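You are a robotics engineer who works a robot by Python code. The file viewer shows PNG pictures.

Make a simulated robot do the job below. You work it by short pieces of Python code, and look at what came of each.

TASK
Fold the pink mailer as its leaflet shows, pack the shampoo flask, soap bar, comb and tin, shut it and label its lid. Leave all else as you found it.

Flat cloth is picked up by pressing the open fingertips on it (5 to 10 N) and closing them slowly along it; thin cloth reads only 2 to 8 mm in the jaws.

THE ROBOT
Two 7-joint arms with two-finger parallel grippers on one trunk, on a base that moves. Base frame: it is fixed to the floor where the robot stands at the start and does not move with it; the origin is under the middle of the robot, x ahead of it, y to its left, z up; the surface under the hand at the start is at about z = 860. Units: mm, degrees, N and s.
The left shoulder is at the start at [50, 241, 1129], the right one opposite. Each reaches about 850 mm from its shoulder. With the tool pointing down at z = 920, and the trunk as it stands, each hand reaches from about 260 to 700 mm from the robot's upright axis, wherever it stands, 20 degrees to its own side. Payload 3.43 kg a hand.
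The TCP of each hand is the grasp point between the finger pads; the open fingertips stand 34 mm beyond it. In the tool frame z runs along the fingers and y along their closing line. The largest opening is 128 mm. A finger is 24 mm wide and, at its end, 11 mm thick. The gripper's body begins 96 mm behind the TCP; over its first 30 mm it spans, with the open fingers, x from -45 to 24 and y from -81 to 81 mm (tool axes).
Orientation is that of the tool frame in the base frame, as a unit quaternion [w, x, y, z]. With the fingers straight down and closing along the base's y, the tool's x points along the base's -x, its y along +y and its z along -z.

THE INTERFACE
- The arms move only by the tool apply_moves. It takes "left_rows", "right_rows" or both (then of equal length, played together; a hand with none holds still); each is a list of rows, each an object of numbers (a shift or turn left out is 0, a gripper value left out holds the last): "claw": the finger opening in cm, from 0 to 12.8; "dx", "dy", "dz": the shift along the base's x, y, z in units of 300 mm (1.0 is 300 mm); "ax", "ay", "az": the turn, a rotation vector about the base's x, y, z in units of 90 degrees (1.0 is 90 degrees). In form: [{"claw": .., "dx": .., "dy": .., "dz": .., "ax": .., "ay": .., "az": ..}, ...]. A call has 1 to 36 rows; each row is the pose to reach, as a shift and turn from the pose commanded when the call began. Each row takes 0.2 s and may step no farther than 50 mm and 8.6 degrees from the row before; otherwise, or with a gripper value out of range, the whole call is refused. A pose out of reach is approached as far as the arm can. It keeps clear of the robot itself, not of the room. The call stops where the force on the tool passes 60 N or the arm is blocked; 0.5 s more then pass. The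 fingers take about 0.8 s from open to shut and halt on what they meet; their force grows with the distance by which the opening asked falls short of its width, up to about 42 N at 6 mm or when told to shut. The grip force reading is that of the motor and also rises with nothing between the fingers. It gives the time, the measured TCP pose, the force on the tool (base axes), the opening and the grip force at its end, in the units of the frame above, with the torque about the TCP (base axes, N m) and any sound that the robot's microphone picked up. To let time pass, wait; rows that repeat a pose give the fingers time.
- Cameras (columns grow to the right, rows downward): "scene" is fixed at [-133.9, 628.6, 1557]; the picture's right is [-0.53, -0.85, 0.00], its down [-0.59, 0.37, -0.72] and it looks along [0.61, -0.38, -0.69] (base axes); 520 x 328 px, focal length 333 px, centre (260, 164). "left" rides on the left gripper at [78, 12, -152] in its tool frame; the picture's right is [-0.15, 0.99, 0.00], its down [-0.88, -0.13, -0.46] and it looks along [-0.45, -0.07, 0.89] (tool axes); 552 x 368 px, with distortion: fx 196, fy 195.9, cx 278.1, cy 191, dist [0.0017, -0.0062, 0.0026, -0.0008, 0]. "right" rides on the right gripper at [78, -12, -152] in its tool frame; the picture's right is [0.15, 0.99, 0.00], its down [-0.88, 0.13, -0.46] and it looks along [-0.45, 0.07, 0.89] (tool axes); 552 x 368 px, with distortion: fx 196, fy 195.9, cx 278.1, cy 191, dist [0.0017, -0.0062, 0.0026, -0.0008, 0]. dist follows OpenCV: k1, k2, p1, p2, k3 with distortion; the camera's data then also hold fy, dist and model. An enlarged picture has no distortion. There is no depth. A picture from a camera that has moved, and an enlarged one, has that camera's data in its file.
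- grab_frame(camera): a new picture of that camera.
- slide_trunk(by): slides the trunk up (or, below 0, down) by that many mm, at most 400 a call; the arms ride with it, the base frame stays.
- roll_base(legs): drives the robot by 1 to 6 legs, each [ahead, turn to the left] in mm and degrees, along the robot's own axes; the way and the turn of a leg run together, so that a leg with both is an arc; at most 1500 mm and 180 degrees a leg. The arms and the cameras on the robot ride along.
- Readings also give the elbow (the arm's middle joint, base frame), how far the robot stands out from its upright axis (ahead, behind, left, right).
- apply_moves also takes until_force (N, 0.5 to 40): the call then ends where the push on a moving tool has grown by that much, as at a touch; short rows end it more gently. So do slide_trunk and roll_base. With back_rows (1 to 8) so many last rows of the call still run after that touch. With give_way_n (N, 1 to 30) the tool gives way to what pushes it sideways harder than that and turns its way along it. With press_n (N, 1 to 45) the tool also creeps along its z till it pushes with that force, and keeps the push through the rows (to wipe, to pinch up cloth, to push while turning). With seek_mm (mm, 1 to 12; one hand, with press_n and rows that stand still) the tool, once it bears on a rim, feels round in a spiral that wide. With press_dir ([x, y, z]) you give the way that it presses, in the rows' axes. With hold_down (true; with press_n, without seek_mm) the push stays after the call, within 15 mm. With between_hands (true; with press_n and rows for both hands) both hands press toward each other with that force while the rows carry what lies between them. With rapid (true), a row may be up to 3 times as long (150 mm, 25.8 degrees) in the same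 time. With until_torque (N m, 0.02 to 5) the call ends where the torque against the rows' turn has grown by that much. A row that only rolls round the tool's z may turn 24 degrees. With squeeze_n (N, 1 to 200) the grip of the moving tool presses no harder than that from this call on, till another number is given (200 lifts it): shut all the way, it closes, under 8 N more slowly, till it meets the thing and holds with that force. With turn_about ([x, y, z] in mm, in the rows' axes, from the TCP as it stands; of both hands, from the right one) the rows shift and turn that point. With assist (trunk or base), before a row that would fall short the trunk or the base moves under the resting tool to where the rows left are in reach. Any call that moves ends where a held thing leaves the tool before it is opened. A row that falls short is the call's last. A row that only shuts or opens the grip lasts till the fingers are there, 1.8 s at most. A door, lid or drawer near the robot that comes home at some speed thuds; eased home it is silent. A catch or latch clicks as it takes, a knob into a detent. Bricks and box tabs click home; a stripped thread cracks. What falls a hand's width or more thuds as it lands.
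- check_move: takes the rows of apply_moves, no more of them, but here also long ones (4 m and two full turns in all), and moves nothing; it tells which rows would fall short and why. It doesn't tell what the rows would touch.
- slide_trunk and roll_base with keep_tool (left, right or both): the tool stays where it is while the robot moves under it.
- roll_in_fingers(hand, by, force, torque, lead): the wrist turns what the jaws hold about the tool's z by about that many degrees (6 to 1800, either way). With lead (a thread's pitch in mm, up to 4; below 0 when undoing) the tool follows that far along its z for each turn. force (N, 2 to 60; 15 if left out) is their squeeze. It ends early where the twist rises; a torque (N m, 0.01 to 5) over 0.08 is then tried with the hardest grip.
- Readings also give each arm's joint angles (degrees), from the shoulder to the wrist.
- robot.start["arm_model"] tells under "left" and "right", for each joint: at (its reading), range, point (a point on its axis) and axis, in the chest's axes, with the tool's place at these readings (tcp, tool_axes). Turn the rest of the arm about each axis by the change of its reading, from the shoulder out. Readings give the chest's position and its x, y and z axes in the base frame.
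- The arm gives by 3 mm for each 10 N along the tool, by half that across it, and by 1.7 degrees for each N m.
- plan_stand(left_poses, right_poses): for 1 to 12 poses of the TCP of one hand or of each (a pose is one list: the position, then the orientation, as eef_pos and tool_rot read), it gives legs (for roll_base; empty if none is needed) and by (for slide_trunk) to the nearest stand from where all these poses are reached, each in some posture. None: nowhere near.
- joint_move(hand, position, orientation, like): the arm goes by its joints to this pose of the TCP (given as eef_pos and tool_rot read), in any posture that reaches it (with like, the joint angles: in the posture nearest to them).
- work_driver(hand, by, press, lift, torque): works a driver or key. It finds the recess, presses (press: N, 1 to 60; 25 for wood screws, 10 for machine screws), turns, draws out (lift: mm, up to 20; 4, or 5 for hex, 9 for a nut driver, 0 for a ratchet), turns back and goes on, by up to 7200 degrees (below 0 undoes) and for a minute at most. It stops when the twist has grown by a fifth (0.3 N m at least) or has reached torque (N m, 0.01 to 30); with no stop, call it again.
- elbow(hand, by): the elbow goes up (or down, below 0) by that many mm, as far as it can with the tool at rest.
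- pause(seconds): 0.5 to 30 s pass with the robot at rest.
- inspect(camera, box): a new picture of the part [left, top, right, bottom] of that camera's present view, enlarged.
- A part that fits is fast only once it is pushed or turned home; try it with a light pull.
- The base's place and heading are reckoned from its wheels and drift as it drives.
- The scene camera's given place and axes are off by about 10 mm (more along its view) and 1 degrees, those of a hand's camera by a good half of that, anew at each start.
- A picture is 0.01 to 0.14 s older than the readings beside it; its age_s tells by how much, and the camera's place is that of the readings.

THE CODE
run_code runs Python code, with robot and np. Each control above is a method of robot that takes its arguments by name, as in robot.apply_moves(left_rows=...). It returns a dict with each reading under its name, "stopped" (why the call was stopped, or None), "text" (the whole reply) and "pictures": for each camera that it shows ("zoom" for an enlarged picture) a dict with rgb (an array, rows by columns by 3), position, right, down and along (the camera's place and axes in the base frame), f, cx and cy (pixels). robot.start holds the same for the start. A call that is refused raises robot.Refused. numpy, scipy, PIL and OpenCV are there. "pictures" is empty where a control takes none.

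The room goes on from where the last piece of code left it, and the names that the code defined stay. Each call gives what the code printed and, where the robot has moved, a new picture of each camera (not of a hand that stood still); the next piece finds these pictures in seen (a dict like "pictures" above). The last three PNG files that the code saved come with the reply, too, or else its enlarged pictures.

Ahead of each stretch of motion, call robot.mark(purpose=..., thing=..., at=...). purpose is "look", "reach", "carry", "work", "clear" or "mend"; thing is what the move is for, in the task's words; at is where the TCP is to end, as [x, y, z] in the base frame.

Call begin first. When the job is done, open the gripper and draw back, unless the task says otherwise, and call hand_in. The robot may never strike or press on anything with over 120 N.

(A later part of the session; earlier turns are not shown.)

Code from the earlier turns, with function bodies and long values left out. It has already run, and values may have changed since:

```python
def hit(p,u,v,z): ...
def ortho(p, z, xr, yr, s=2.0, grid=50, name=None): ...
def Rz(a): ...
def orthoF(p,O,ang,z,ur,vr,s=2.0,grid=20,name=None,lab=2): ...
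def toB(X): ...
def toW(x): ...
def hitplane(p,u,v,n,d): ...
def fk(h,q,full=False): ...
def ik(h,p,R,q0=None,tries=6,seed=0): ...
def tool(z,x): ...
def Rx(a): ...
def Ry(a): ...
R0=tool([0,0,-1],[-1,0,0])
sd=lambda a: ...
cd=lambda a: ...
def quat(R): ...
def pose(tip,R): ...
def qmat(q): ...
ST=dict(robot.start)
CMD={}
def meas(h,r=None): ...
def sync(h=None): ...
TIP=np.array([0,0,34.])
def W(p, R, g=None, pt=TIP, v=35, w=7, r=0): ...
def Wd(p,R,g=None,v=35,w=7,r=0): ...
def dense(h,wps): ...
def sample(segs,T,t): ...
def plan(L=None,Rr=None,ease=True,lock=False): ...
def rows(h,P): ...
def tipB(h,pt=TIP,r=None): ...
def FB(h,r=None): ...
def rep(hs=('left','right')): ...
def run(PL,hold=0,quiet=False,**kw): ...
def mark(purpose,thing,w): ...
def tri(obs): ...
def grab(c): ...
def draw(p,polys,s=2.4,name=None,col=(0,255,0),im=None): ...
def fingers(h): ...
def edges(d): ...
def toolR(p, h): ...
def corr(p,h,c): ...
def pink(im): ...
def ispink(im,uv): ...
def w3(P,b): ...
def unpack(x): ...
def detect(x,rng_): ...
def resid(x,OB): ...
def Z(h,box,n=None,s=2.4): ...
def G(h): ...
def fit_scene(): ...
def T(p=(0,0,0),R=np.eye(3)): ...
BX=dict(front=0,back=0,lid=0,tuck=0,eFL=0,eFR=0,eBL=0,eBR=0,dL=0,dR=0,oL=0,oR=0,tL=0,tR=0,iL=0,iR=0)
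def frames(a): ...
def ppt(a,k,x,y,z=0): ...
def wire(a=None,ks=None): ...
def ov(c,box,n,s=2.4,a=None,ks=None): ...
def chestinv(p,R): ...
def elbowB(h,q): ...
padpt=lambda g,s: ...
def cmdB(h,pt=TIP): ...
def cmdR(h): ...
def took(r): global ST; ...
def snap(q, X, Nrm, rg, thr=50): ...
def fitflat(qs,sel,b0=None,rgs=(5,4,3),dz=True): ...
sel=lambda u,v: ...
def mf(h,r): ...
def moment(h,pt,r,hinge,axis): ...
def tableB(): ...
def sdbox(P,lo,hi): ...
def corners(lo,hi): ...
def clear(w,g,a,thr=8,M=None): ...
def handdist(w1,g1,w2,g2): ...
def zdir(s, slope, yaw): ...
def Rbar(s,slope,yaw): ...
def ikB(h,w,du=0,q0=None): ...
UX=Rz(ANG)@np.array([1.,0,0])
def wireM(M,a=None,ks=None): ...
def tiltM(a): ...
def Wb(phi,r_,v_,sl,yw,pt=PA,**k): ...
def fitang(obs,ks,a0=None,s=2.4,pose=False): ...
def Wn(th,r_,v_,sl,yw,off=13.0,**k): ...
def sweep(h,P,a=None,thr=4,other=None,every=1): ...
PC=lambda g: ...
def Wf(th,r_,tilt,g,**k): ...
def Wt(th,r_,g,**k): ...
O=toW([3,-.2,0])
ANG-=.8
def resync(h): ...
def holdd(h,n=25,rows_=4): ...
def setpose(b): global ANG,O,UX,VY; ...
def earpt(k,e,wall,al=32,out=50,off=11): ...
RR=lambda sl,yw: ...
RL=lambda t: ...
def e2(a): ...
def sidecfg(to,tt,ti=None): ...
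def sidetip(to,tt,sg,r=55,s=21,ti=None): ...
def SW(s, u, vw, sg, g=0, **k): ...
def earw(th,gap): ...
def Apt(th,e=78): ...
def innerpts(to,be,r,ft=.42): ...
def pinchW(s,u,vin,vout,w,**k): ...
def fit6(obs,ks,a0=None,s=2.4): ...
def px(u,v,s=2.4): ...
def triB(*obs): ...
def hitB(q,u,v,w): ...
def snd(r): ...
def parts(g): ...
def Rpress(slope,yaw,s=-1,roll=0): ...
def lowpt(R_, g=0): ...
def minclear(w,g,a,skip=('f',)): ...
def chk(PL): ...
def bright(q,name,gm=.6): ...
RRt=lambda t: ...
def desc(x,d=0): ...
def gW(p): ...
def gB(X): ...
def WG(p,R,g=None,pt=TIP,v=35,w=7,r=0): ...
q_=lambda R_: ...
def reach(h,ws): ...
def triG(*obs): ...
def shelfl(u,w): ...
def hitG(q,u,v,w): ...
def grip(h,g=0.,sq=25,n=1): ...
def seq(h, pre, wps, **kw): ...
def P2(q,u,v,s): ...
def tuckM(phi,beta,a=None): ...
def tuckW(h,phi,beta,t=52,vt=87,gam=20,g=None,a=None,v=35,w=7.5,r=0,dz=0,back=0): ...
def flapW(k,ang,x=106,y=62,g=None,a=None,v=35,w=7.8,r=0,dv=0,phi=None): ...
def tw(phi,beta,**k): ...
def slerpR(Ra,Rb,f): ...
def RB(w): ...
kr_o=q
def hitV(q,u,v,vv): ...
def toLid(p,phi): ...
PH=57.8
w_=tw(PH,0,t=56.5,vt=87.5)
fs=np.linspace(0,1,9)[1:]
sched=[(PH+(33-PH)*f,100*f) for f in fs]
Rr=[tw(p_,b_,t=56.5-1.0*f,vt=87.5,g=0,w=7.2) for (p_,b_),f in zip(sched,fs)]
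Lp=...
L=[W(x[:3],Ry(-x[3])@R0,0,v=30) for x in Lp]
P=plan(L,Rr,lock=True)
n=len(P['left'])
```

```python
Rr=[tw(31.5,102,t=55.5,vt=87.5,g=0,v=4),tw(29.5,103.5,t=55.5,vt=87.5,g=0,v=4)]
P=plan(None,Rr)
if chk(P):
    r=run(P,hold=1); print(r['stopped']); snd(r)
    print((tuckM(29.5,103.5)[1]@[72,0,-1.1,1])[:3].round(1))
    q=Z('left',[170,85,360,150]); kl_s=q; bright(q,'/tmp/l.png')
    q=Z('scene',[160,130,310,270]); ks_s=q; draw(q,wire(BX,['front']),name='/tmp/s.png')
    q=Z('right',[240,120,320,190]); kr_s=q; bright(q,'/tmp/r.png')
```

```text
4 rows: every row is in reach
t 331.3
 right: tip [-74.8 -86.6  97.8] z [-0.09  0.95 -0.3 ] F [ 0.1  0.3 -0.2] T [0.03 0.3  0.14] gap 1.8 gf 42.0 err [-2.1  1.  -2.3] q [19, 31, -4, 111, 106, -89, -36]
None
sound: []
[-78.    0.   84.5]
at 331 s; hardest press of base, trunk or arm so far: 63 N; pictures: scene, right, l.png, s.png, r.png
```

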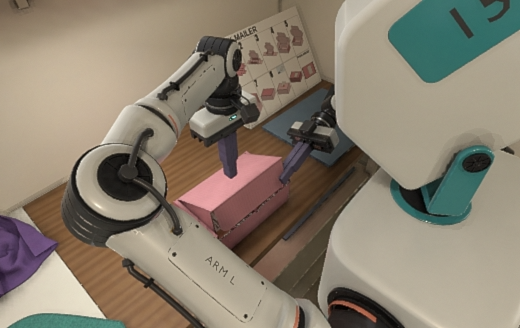

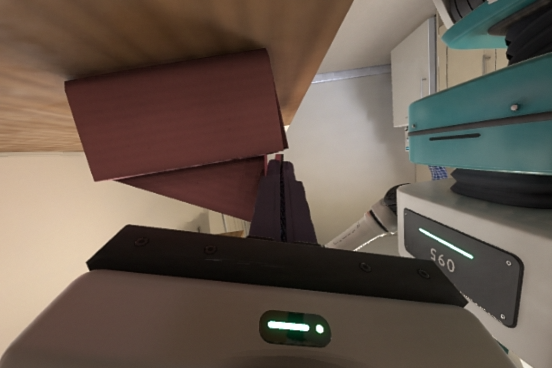

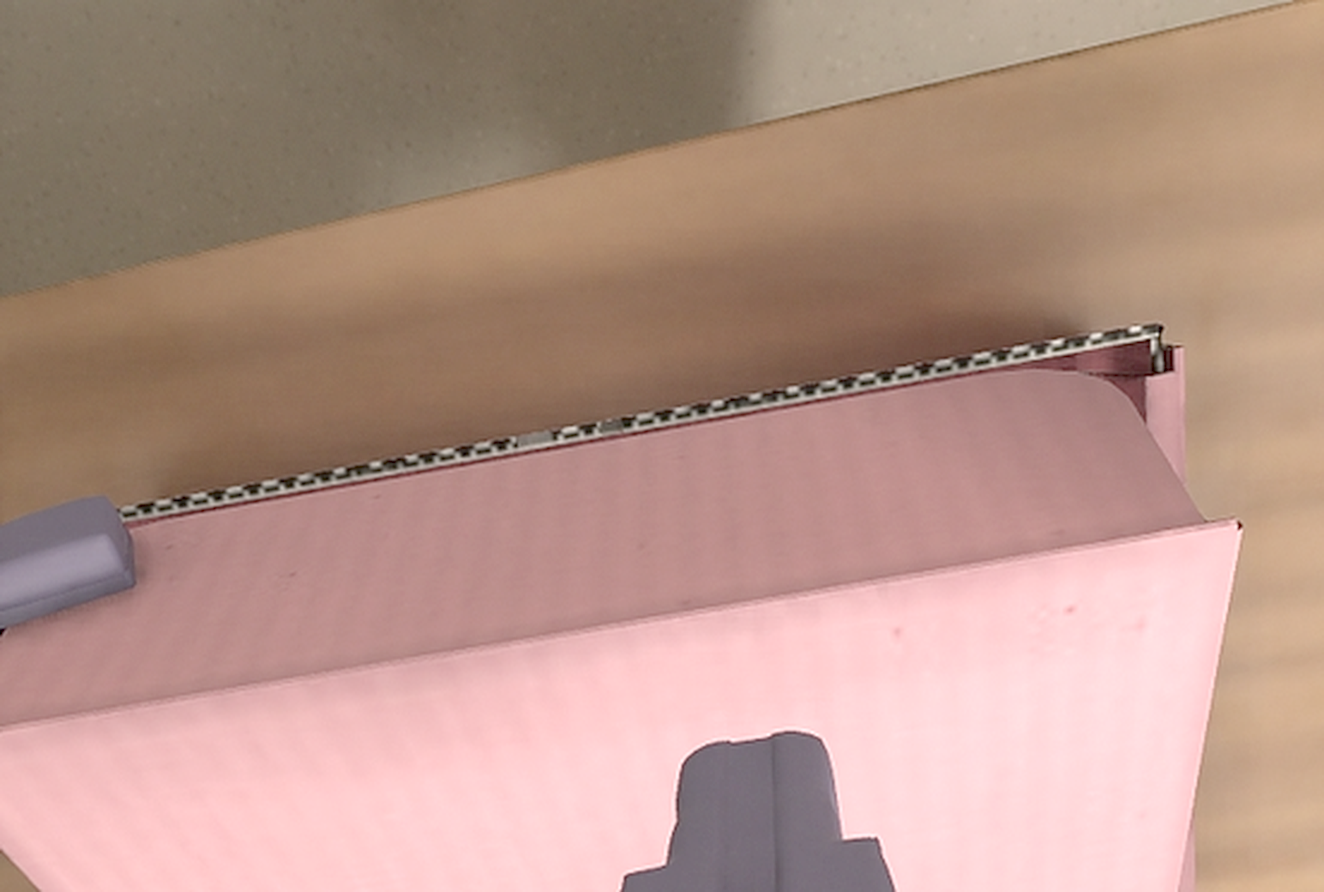

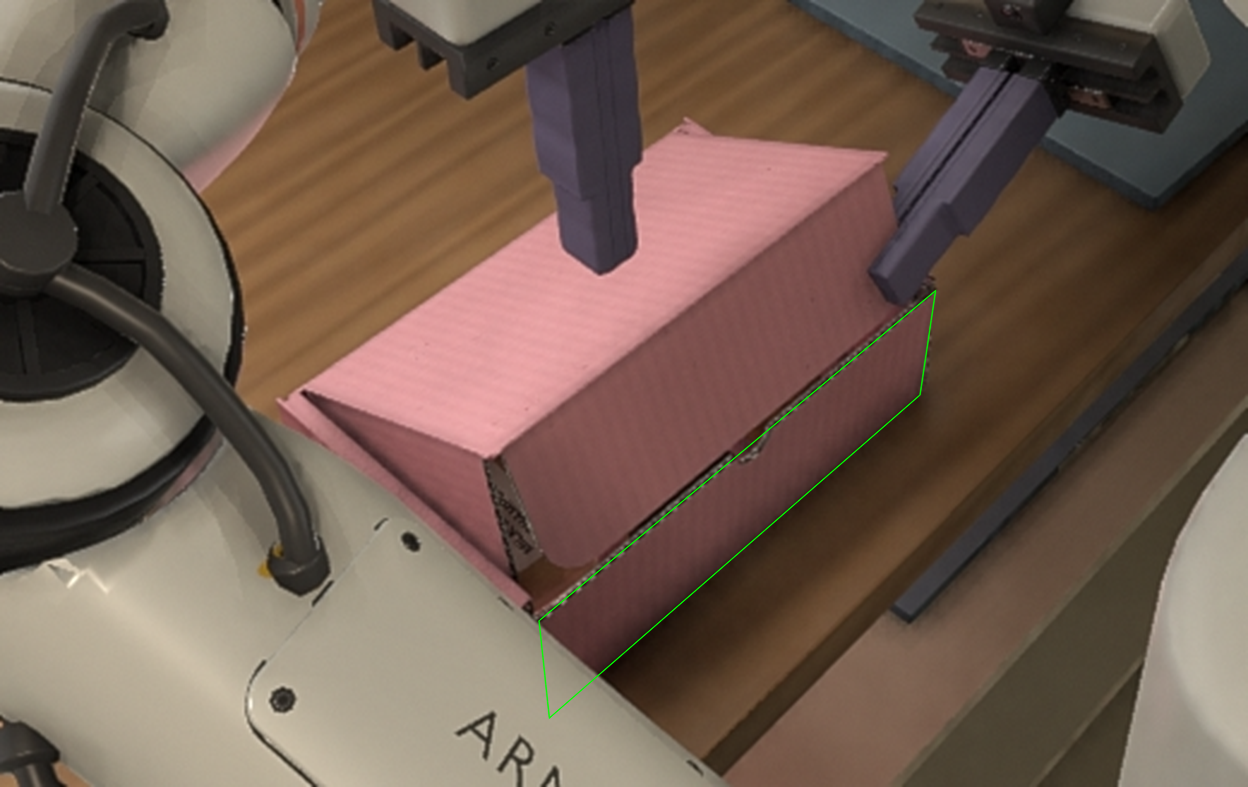

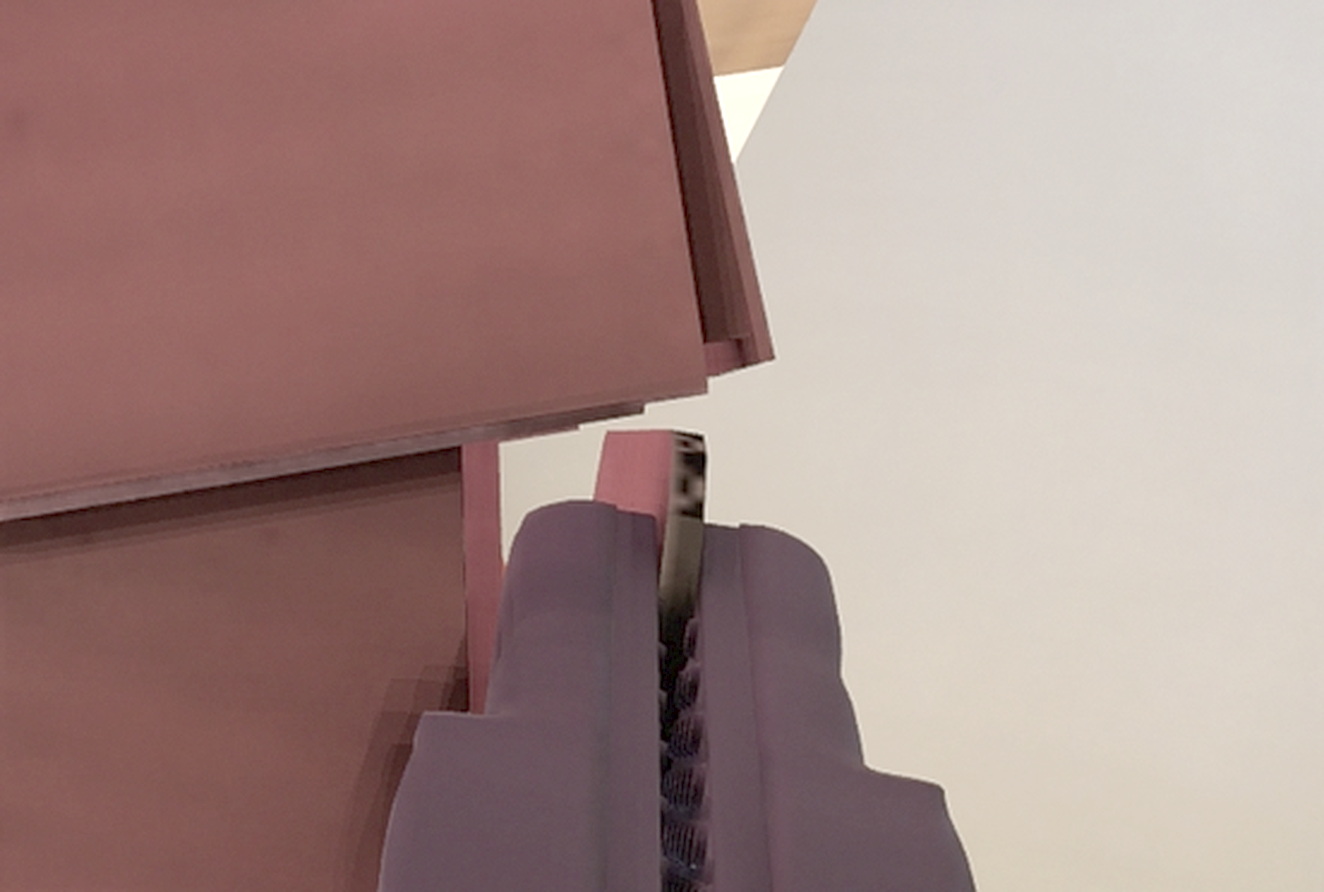

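```python
Rr=[tw(28.7,104.6,t=55.5,vt=87.5,g=0,v=2.5),tw(26.3,104.6,t=55.5,vt=87.5,g=0,v=2.5)]
P=plan(None,Rr)
if chk(P):
    r=run(P,hold=1,until_force=4); print(r['stopped']); snd(r)
    q=Z('left',[170,85,360,150]); kl_s=q; bright(q,'/tmp/l.png')
    q=Z('scene',[160,130,310,270]); ks_s=q; draw(q,wire(BX,['front']),name='/tmp/s.png')
    q=Z('right',[240,120,320,190]); kr_s=q; bright(q,'/tmp/r.png')
```

```text
5 rows: every row is in reach
t 332.7
 right: tip [-73.1 -87.   90.6] z [-0.07  0.95 -0.3 ] F [-1.1  0.3 -0.1] T [0.19 0.33 0.04] gap 1.8 gf 41.8 err [-0.3  0.5 -0.9] q [17, 31, -4, 112, 105, -88, -41]
None
sound: []
at 333 s; hardest press of base, trunk or arm so far: 63 N; pictures: scene, right, l.png, s.png, r.png
```

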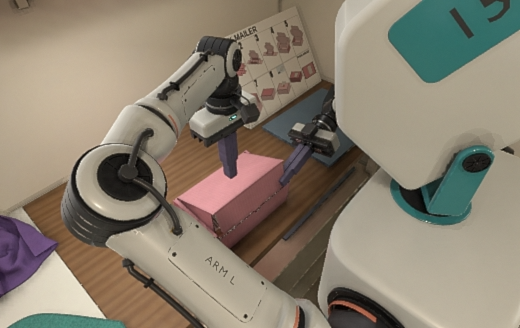

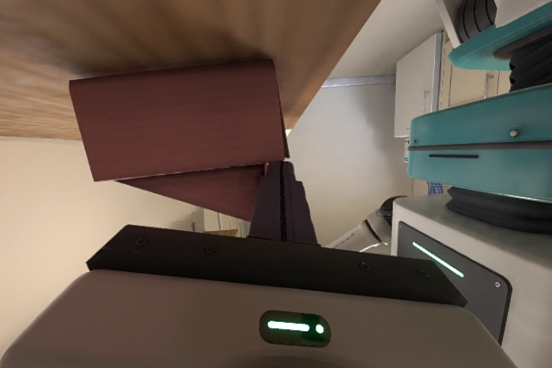

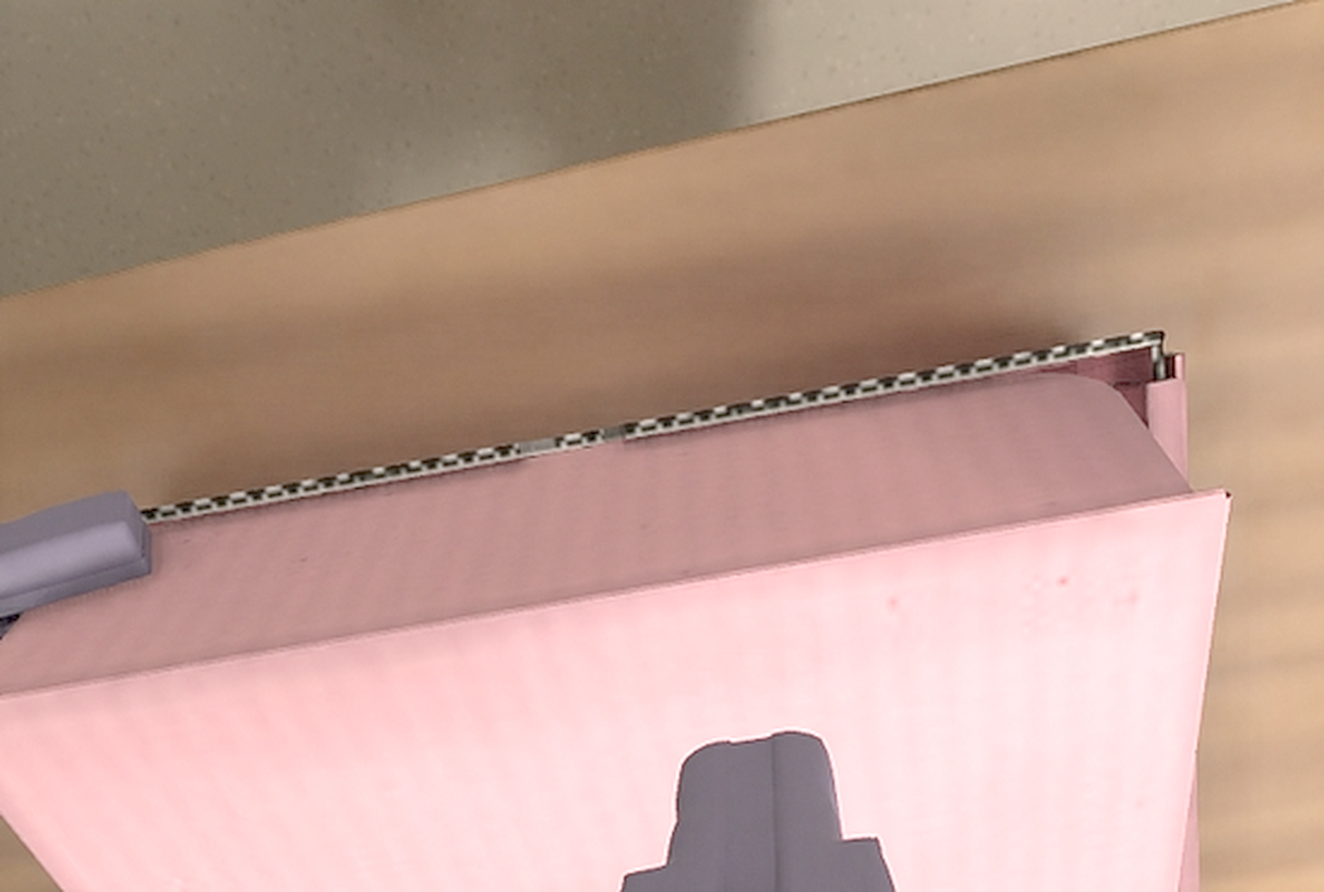

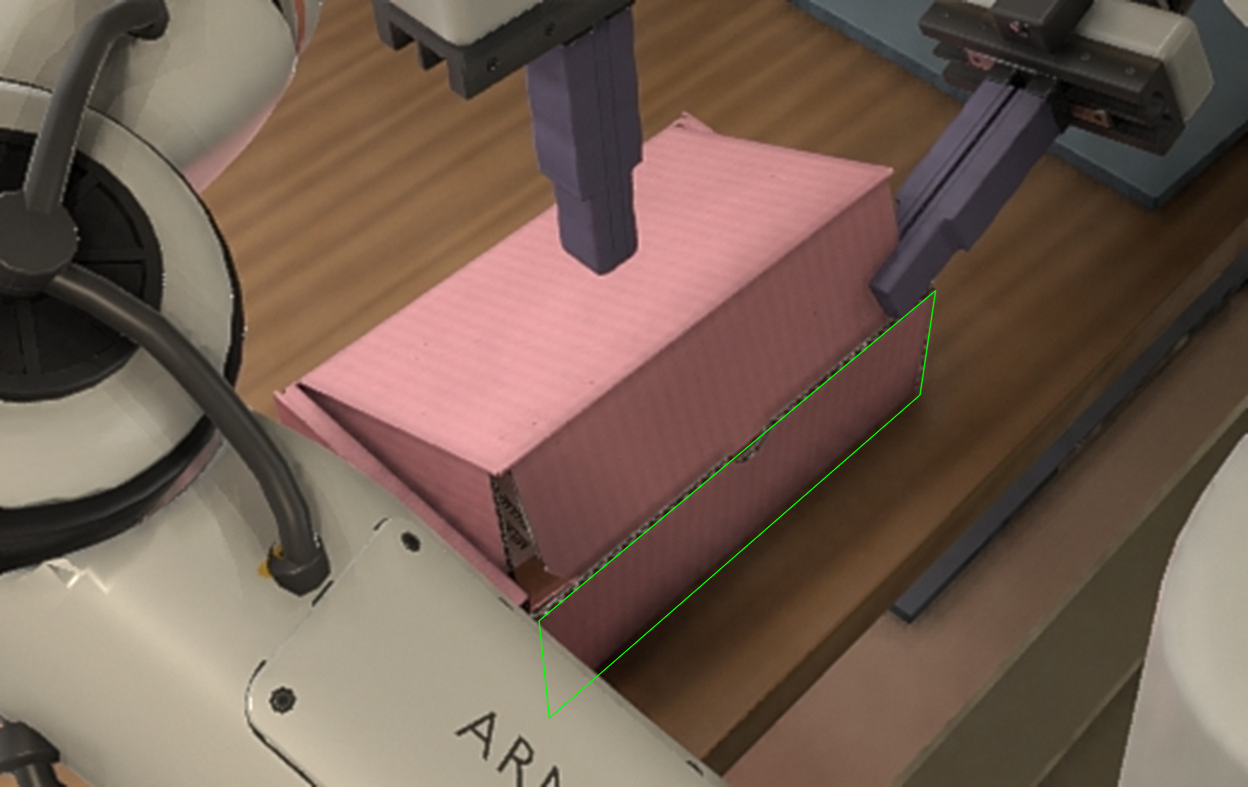

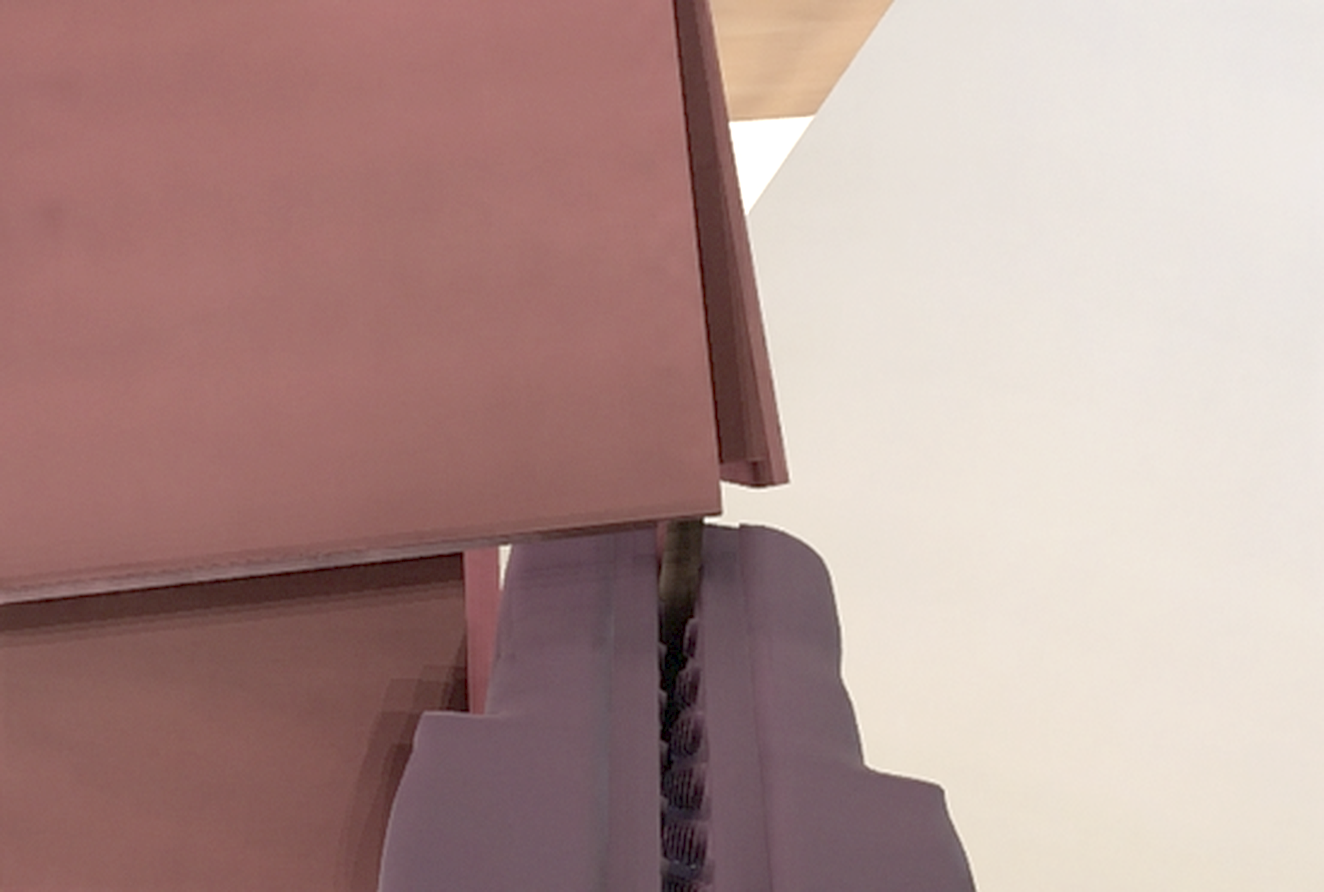

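```python
Rr=[tw(25.3,103.2,t=55.5,vt=87.5,g=0,v=1.2)]
L=[W([-34,14,151],R0,0,v=18)]
P=plan(L,Rr,lock=True)
if chk(P):
    mark('reach','lid',W([-34,14,140],R0)); r=run(P,until_force=None) if False else run(P); print(r['stopped']); snd(r)
    P=plan([W([-34,14,134],R0,0,v=2.0)],None,ease=False)
    r=run(P,until_force=2.0); print(r['stopped']); snd(r); rep(['right'])
    q=Z('scene',[160,130,310,270]); ks_s=q; draw(q,wire(BX,['front']),name='/tmp/s.png')
    q=Z('right',[240,120,320,190]); kr_s=q; bright(q,'/tmp/r.png')
```

```text
4 rows: every row is in reach
t 334.0
 left: tip [-35.1  16.  149. ] z [ 0.01  0.   -1.  ] F [-1.1 -0.2  0.3] T [ 0.05 -0.02  0.03] gap 0.0 gf 28.6 err [-1.3  1.9 -2. ] q [125, 13, -107, 88, 124, -84, 66]
 right: tip [-75.7 -87.1  89.6] z [-0.07  0.95 -0.3 ] F [0.8 1.1 0.6] T [0.01 0.15 0.  ] gap 1.8 gf 41.5 err [-1.5  0.4  0.4] q [17, 31, -4, 112, 105, -88, -41]
None
sound: []
 >> stopped in row 9 (left hand): the force on the tool changed by as much as was asked; the commanded pose now lies on the row's line, as far along as the tool got 
t 336.4
 left: tip [-33.3  16.3 136.3] z [ 0.  0. -1.] F [0.4 0.8 0.9] T [ 0.    0.05 -0.05] gap 0.0 gf 29.0 err [0. 0. 0.] q [124, 14, -108, 90, 122, -83, 67]
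stopped in row 9 (left hand): the force on the tool changed by as much as was asked; the commanded pose now lies on the row's line, as far along as the tool got
sound: []
 right: tip [-74.1 -86.9  87.3] z [-0.07  0.95 -0.3 ] F [ 0.4  0.2 -0.3] T [ 0.01  0.18 -0.07] gap 1.8 gf 42.3 err [ 0.   0.6 -1.9] q [17, 31, -4, 112, 105, -88, -41]
at 336 s; hardest press of base, trunk or arm so far: 63 N; pictures: scene, right, left, s.png, r.png
```

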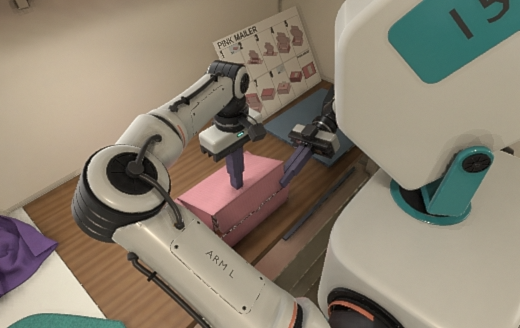

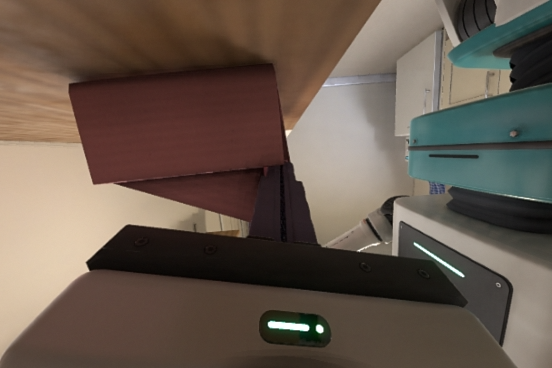

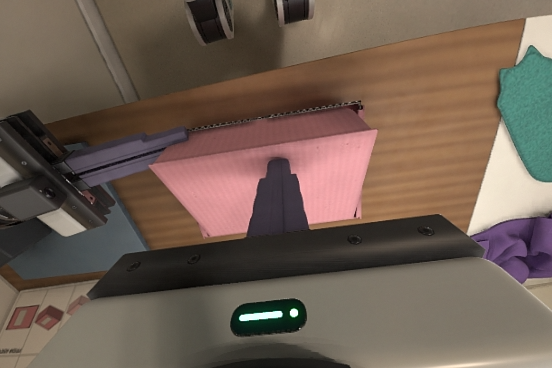

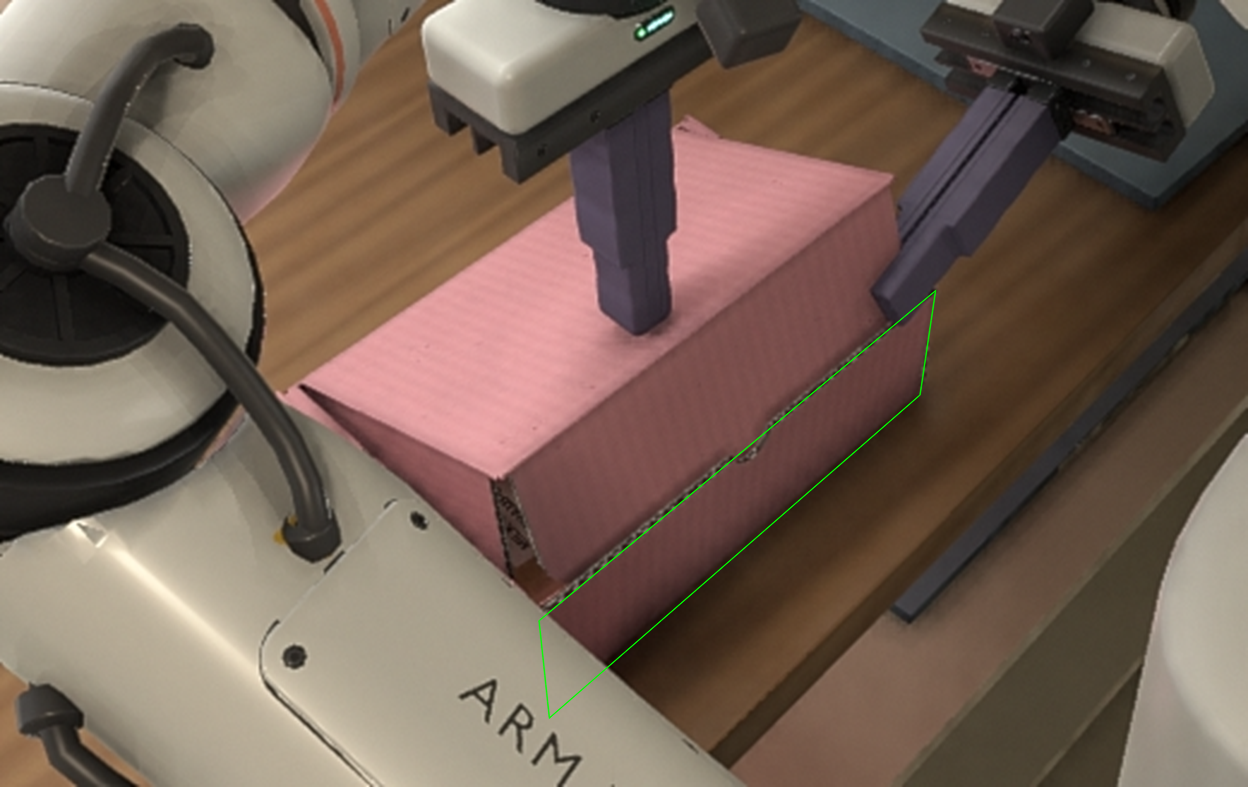

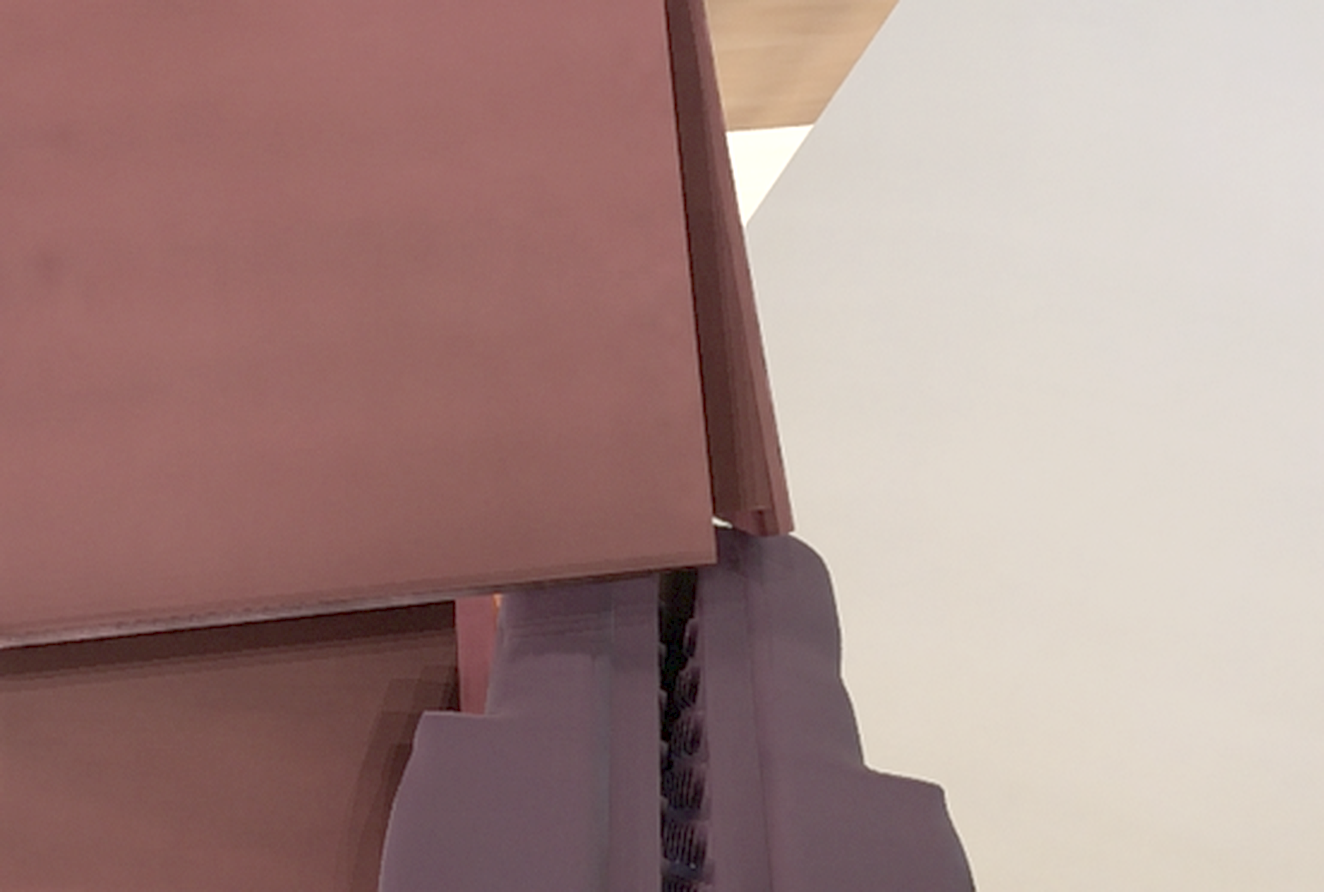

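```python
pl,Rl=CMD['left']; pr,Rr_=CMD['right']; zr=Rr_[:,2]
dn=np.array([0,0,-1.])
Lr=[(pl+dn*d,Rl,0.) for d in (1.,1.5,1.5,1.5,1.5,1.5,1.5,2,3)]
Rrows=[(pr-UX*du-zr*b,Rr_,6.5) for du,b in ((0,0),(.5,0),(1.6,0),(2,2),(2.6,8),(3.2,17),(3.6,28),(4,40),(4,48))]
P={'left':Lr,'right':Rrows}
if chk(P):
    mark('clear','tuck flap',Rrows[-1][0]); r=run(P); print(r['stopped']); snd(r)
    q=Z('scene',[160,130,310,270]); ks_s=q; draw(q,wire(BX,['front']),name='/tmp/s.png')
    q=Z('right',[220,100,340,200]); kr_s=q; bright(q,'/tmp/r.png')
    q=Z('left',[160,85,390,170]); kl_s=q; bright(q,'/tmp/l.png')
```

```text
9 rows: every row is in reach
t 338.9
 left: tip [-34.9  16.2 136. ] z [ 0.  0. -1.] F [-0.2 -0.   3.7] T [-0.02  0.03  0.01] gap 0.0 gf 28.8 err [-1.7 -0.1  2.7] q [124, 13, -108, 90, 122, -83, 67]
 right: tip [ -76.3 -132.8  103.3] z [-0.07  0.95 -0.3 ] F [-0.3 -0.4 -0.4] T [0.06 0.03 0.04] gap 6.9 gf 0.1 err [-1.4  0.3 -0.5] q [16, 35, 2, 110, 111, -92, -42]
None
sound: []
at 339 s; hardest press of base, trunk or arm so far: 63 N; pictures: scene, right, s.png, r.png, l.png
```

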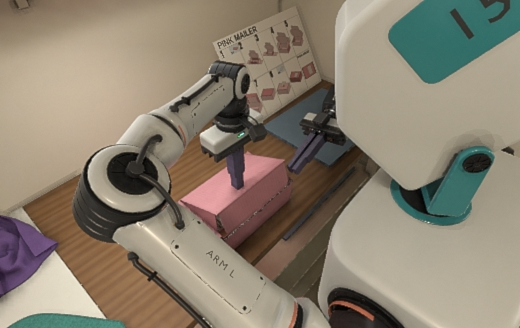

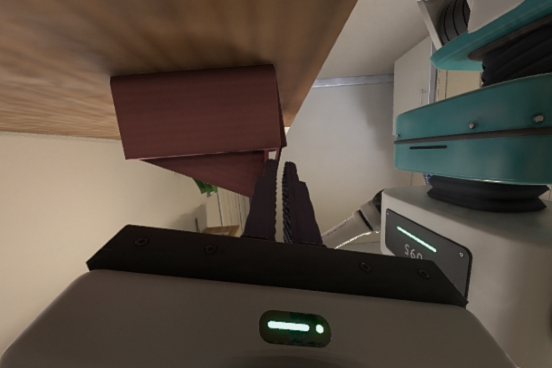

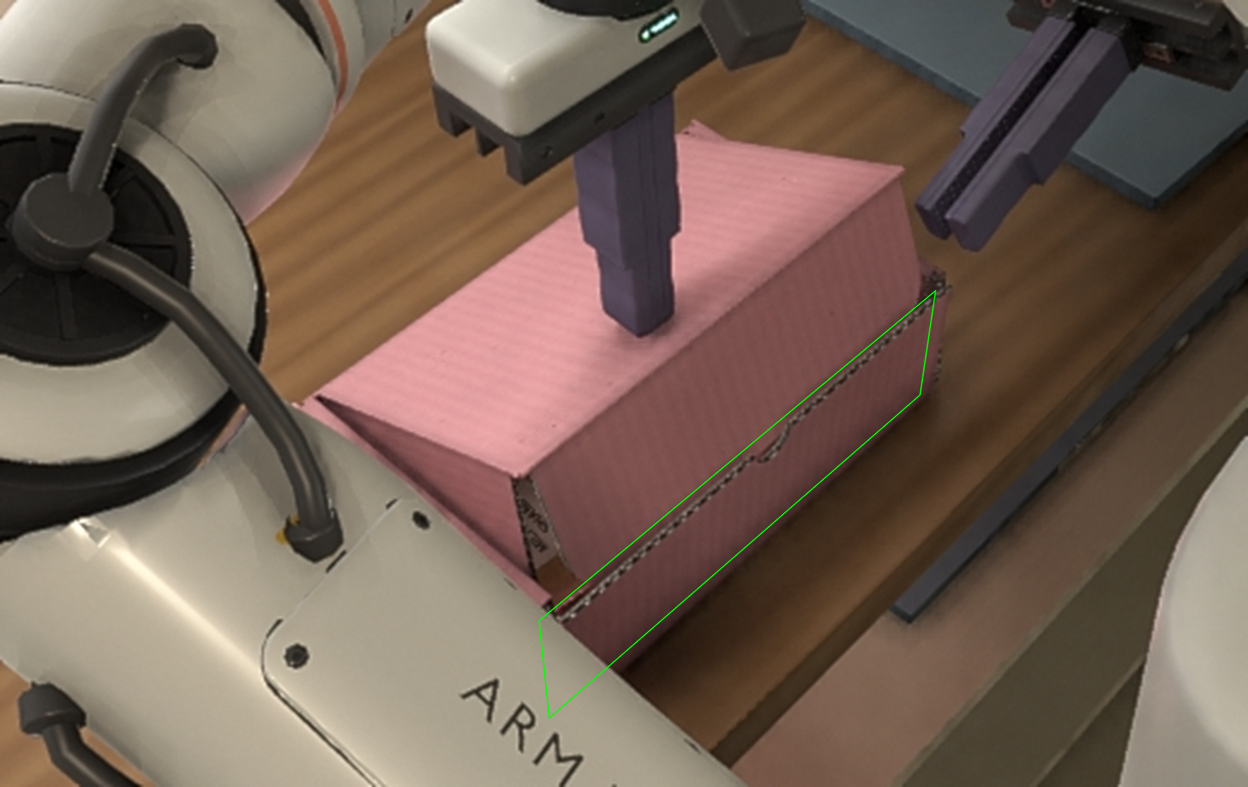

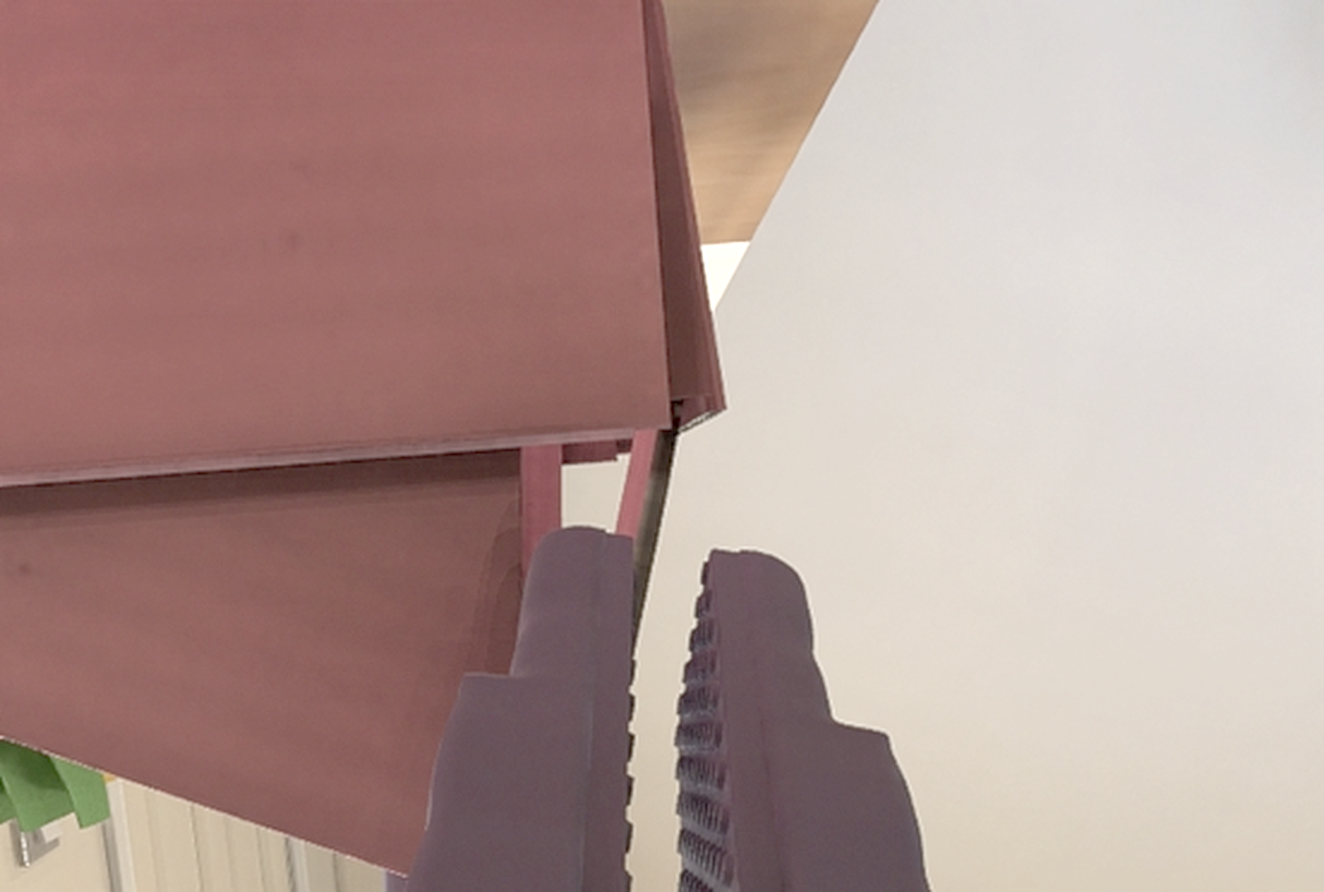

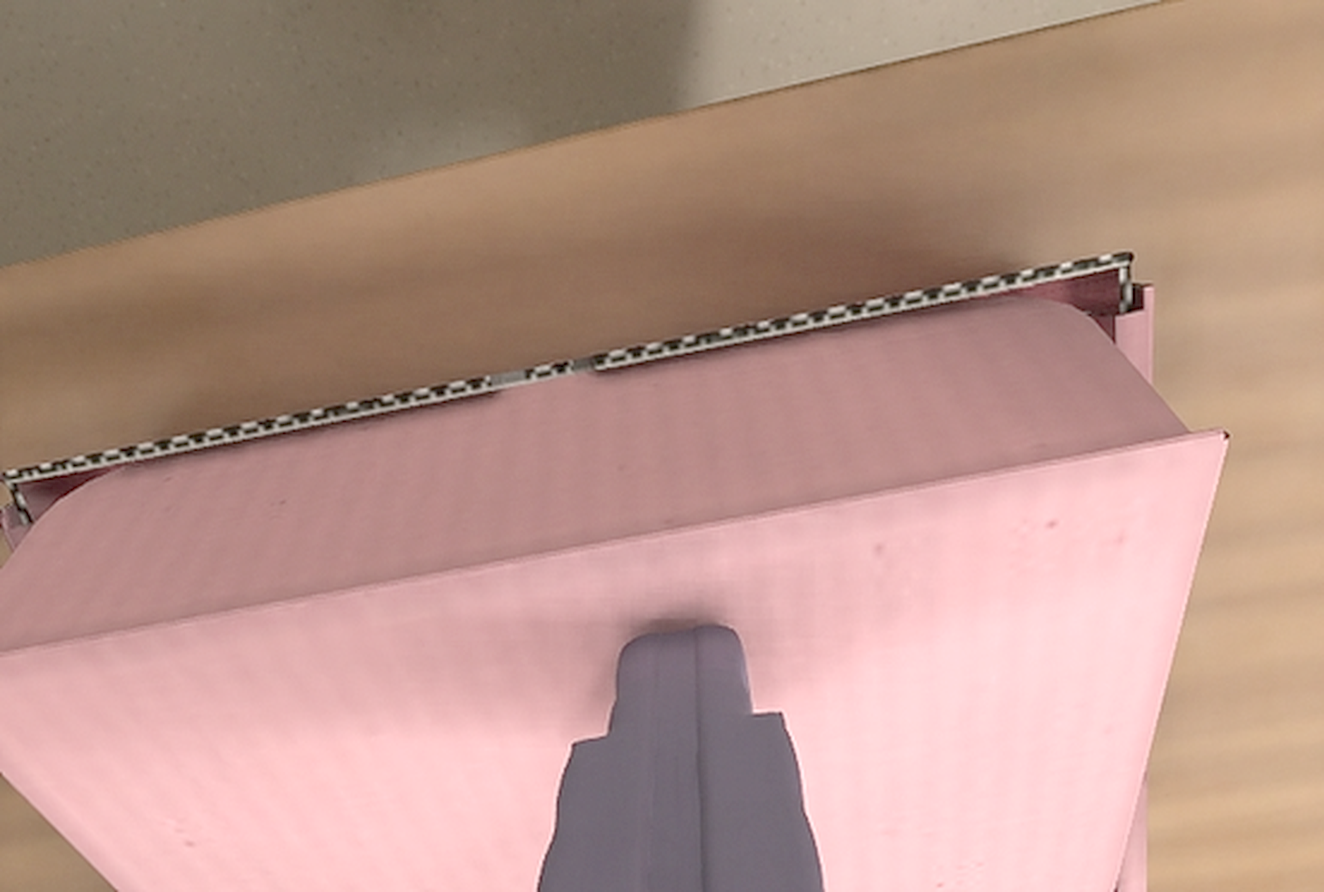

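```python
L=[W([-39.5,14,118],R0,0,v=5),W([-43,14,98],R0,0,v=5),W([-44,14,78],R0,0,v=4.5)]
P=plan(L,None,ease=False)
if chk(P):
    mark('work','lid',L[-1]); r=run(P,hold=2,until_force=8); print(r['stopped']); snd(r)
    q=Z('scene',[160,130,310,270]); ks_s=q; draw(q,wire(BX,['front']),name='/tmp/s.png')
    q=Z('right',[100,40,340,200]); kr_s=q; bright(q,'/tmp/r.png')
    q=G('left'); kl_s=q; bright(q,'/tmp/l.png')
```

```text
12 rows: every row is in reach
t 341.9
 left: tip [-47.1  13.6  78.2] z [-0.01  0.   -1.  ] F [-0.3  0.1  4. ] T [ 0.02 -0.03  0.  ] gap 0.0 gf 28.5 err [-2.9 -0.5  0.2] q [119, 14, -110, 95, 118, -77, 71]
None
sound: []
at 342 s; hardest press of base, trunk or arm so far: 63 N; pictures: scene, left, s.png, r.png, l.png
```

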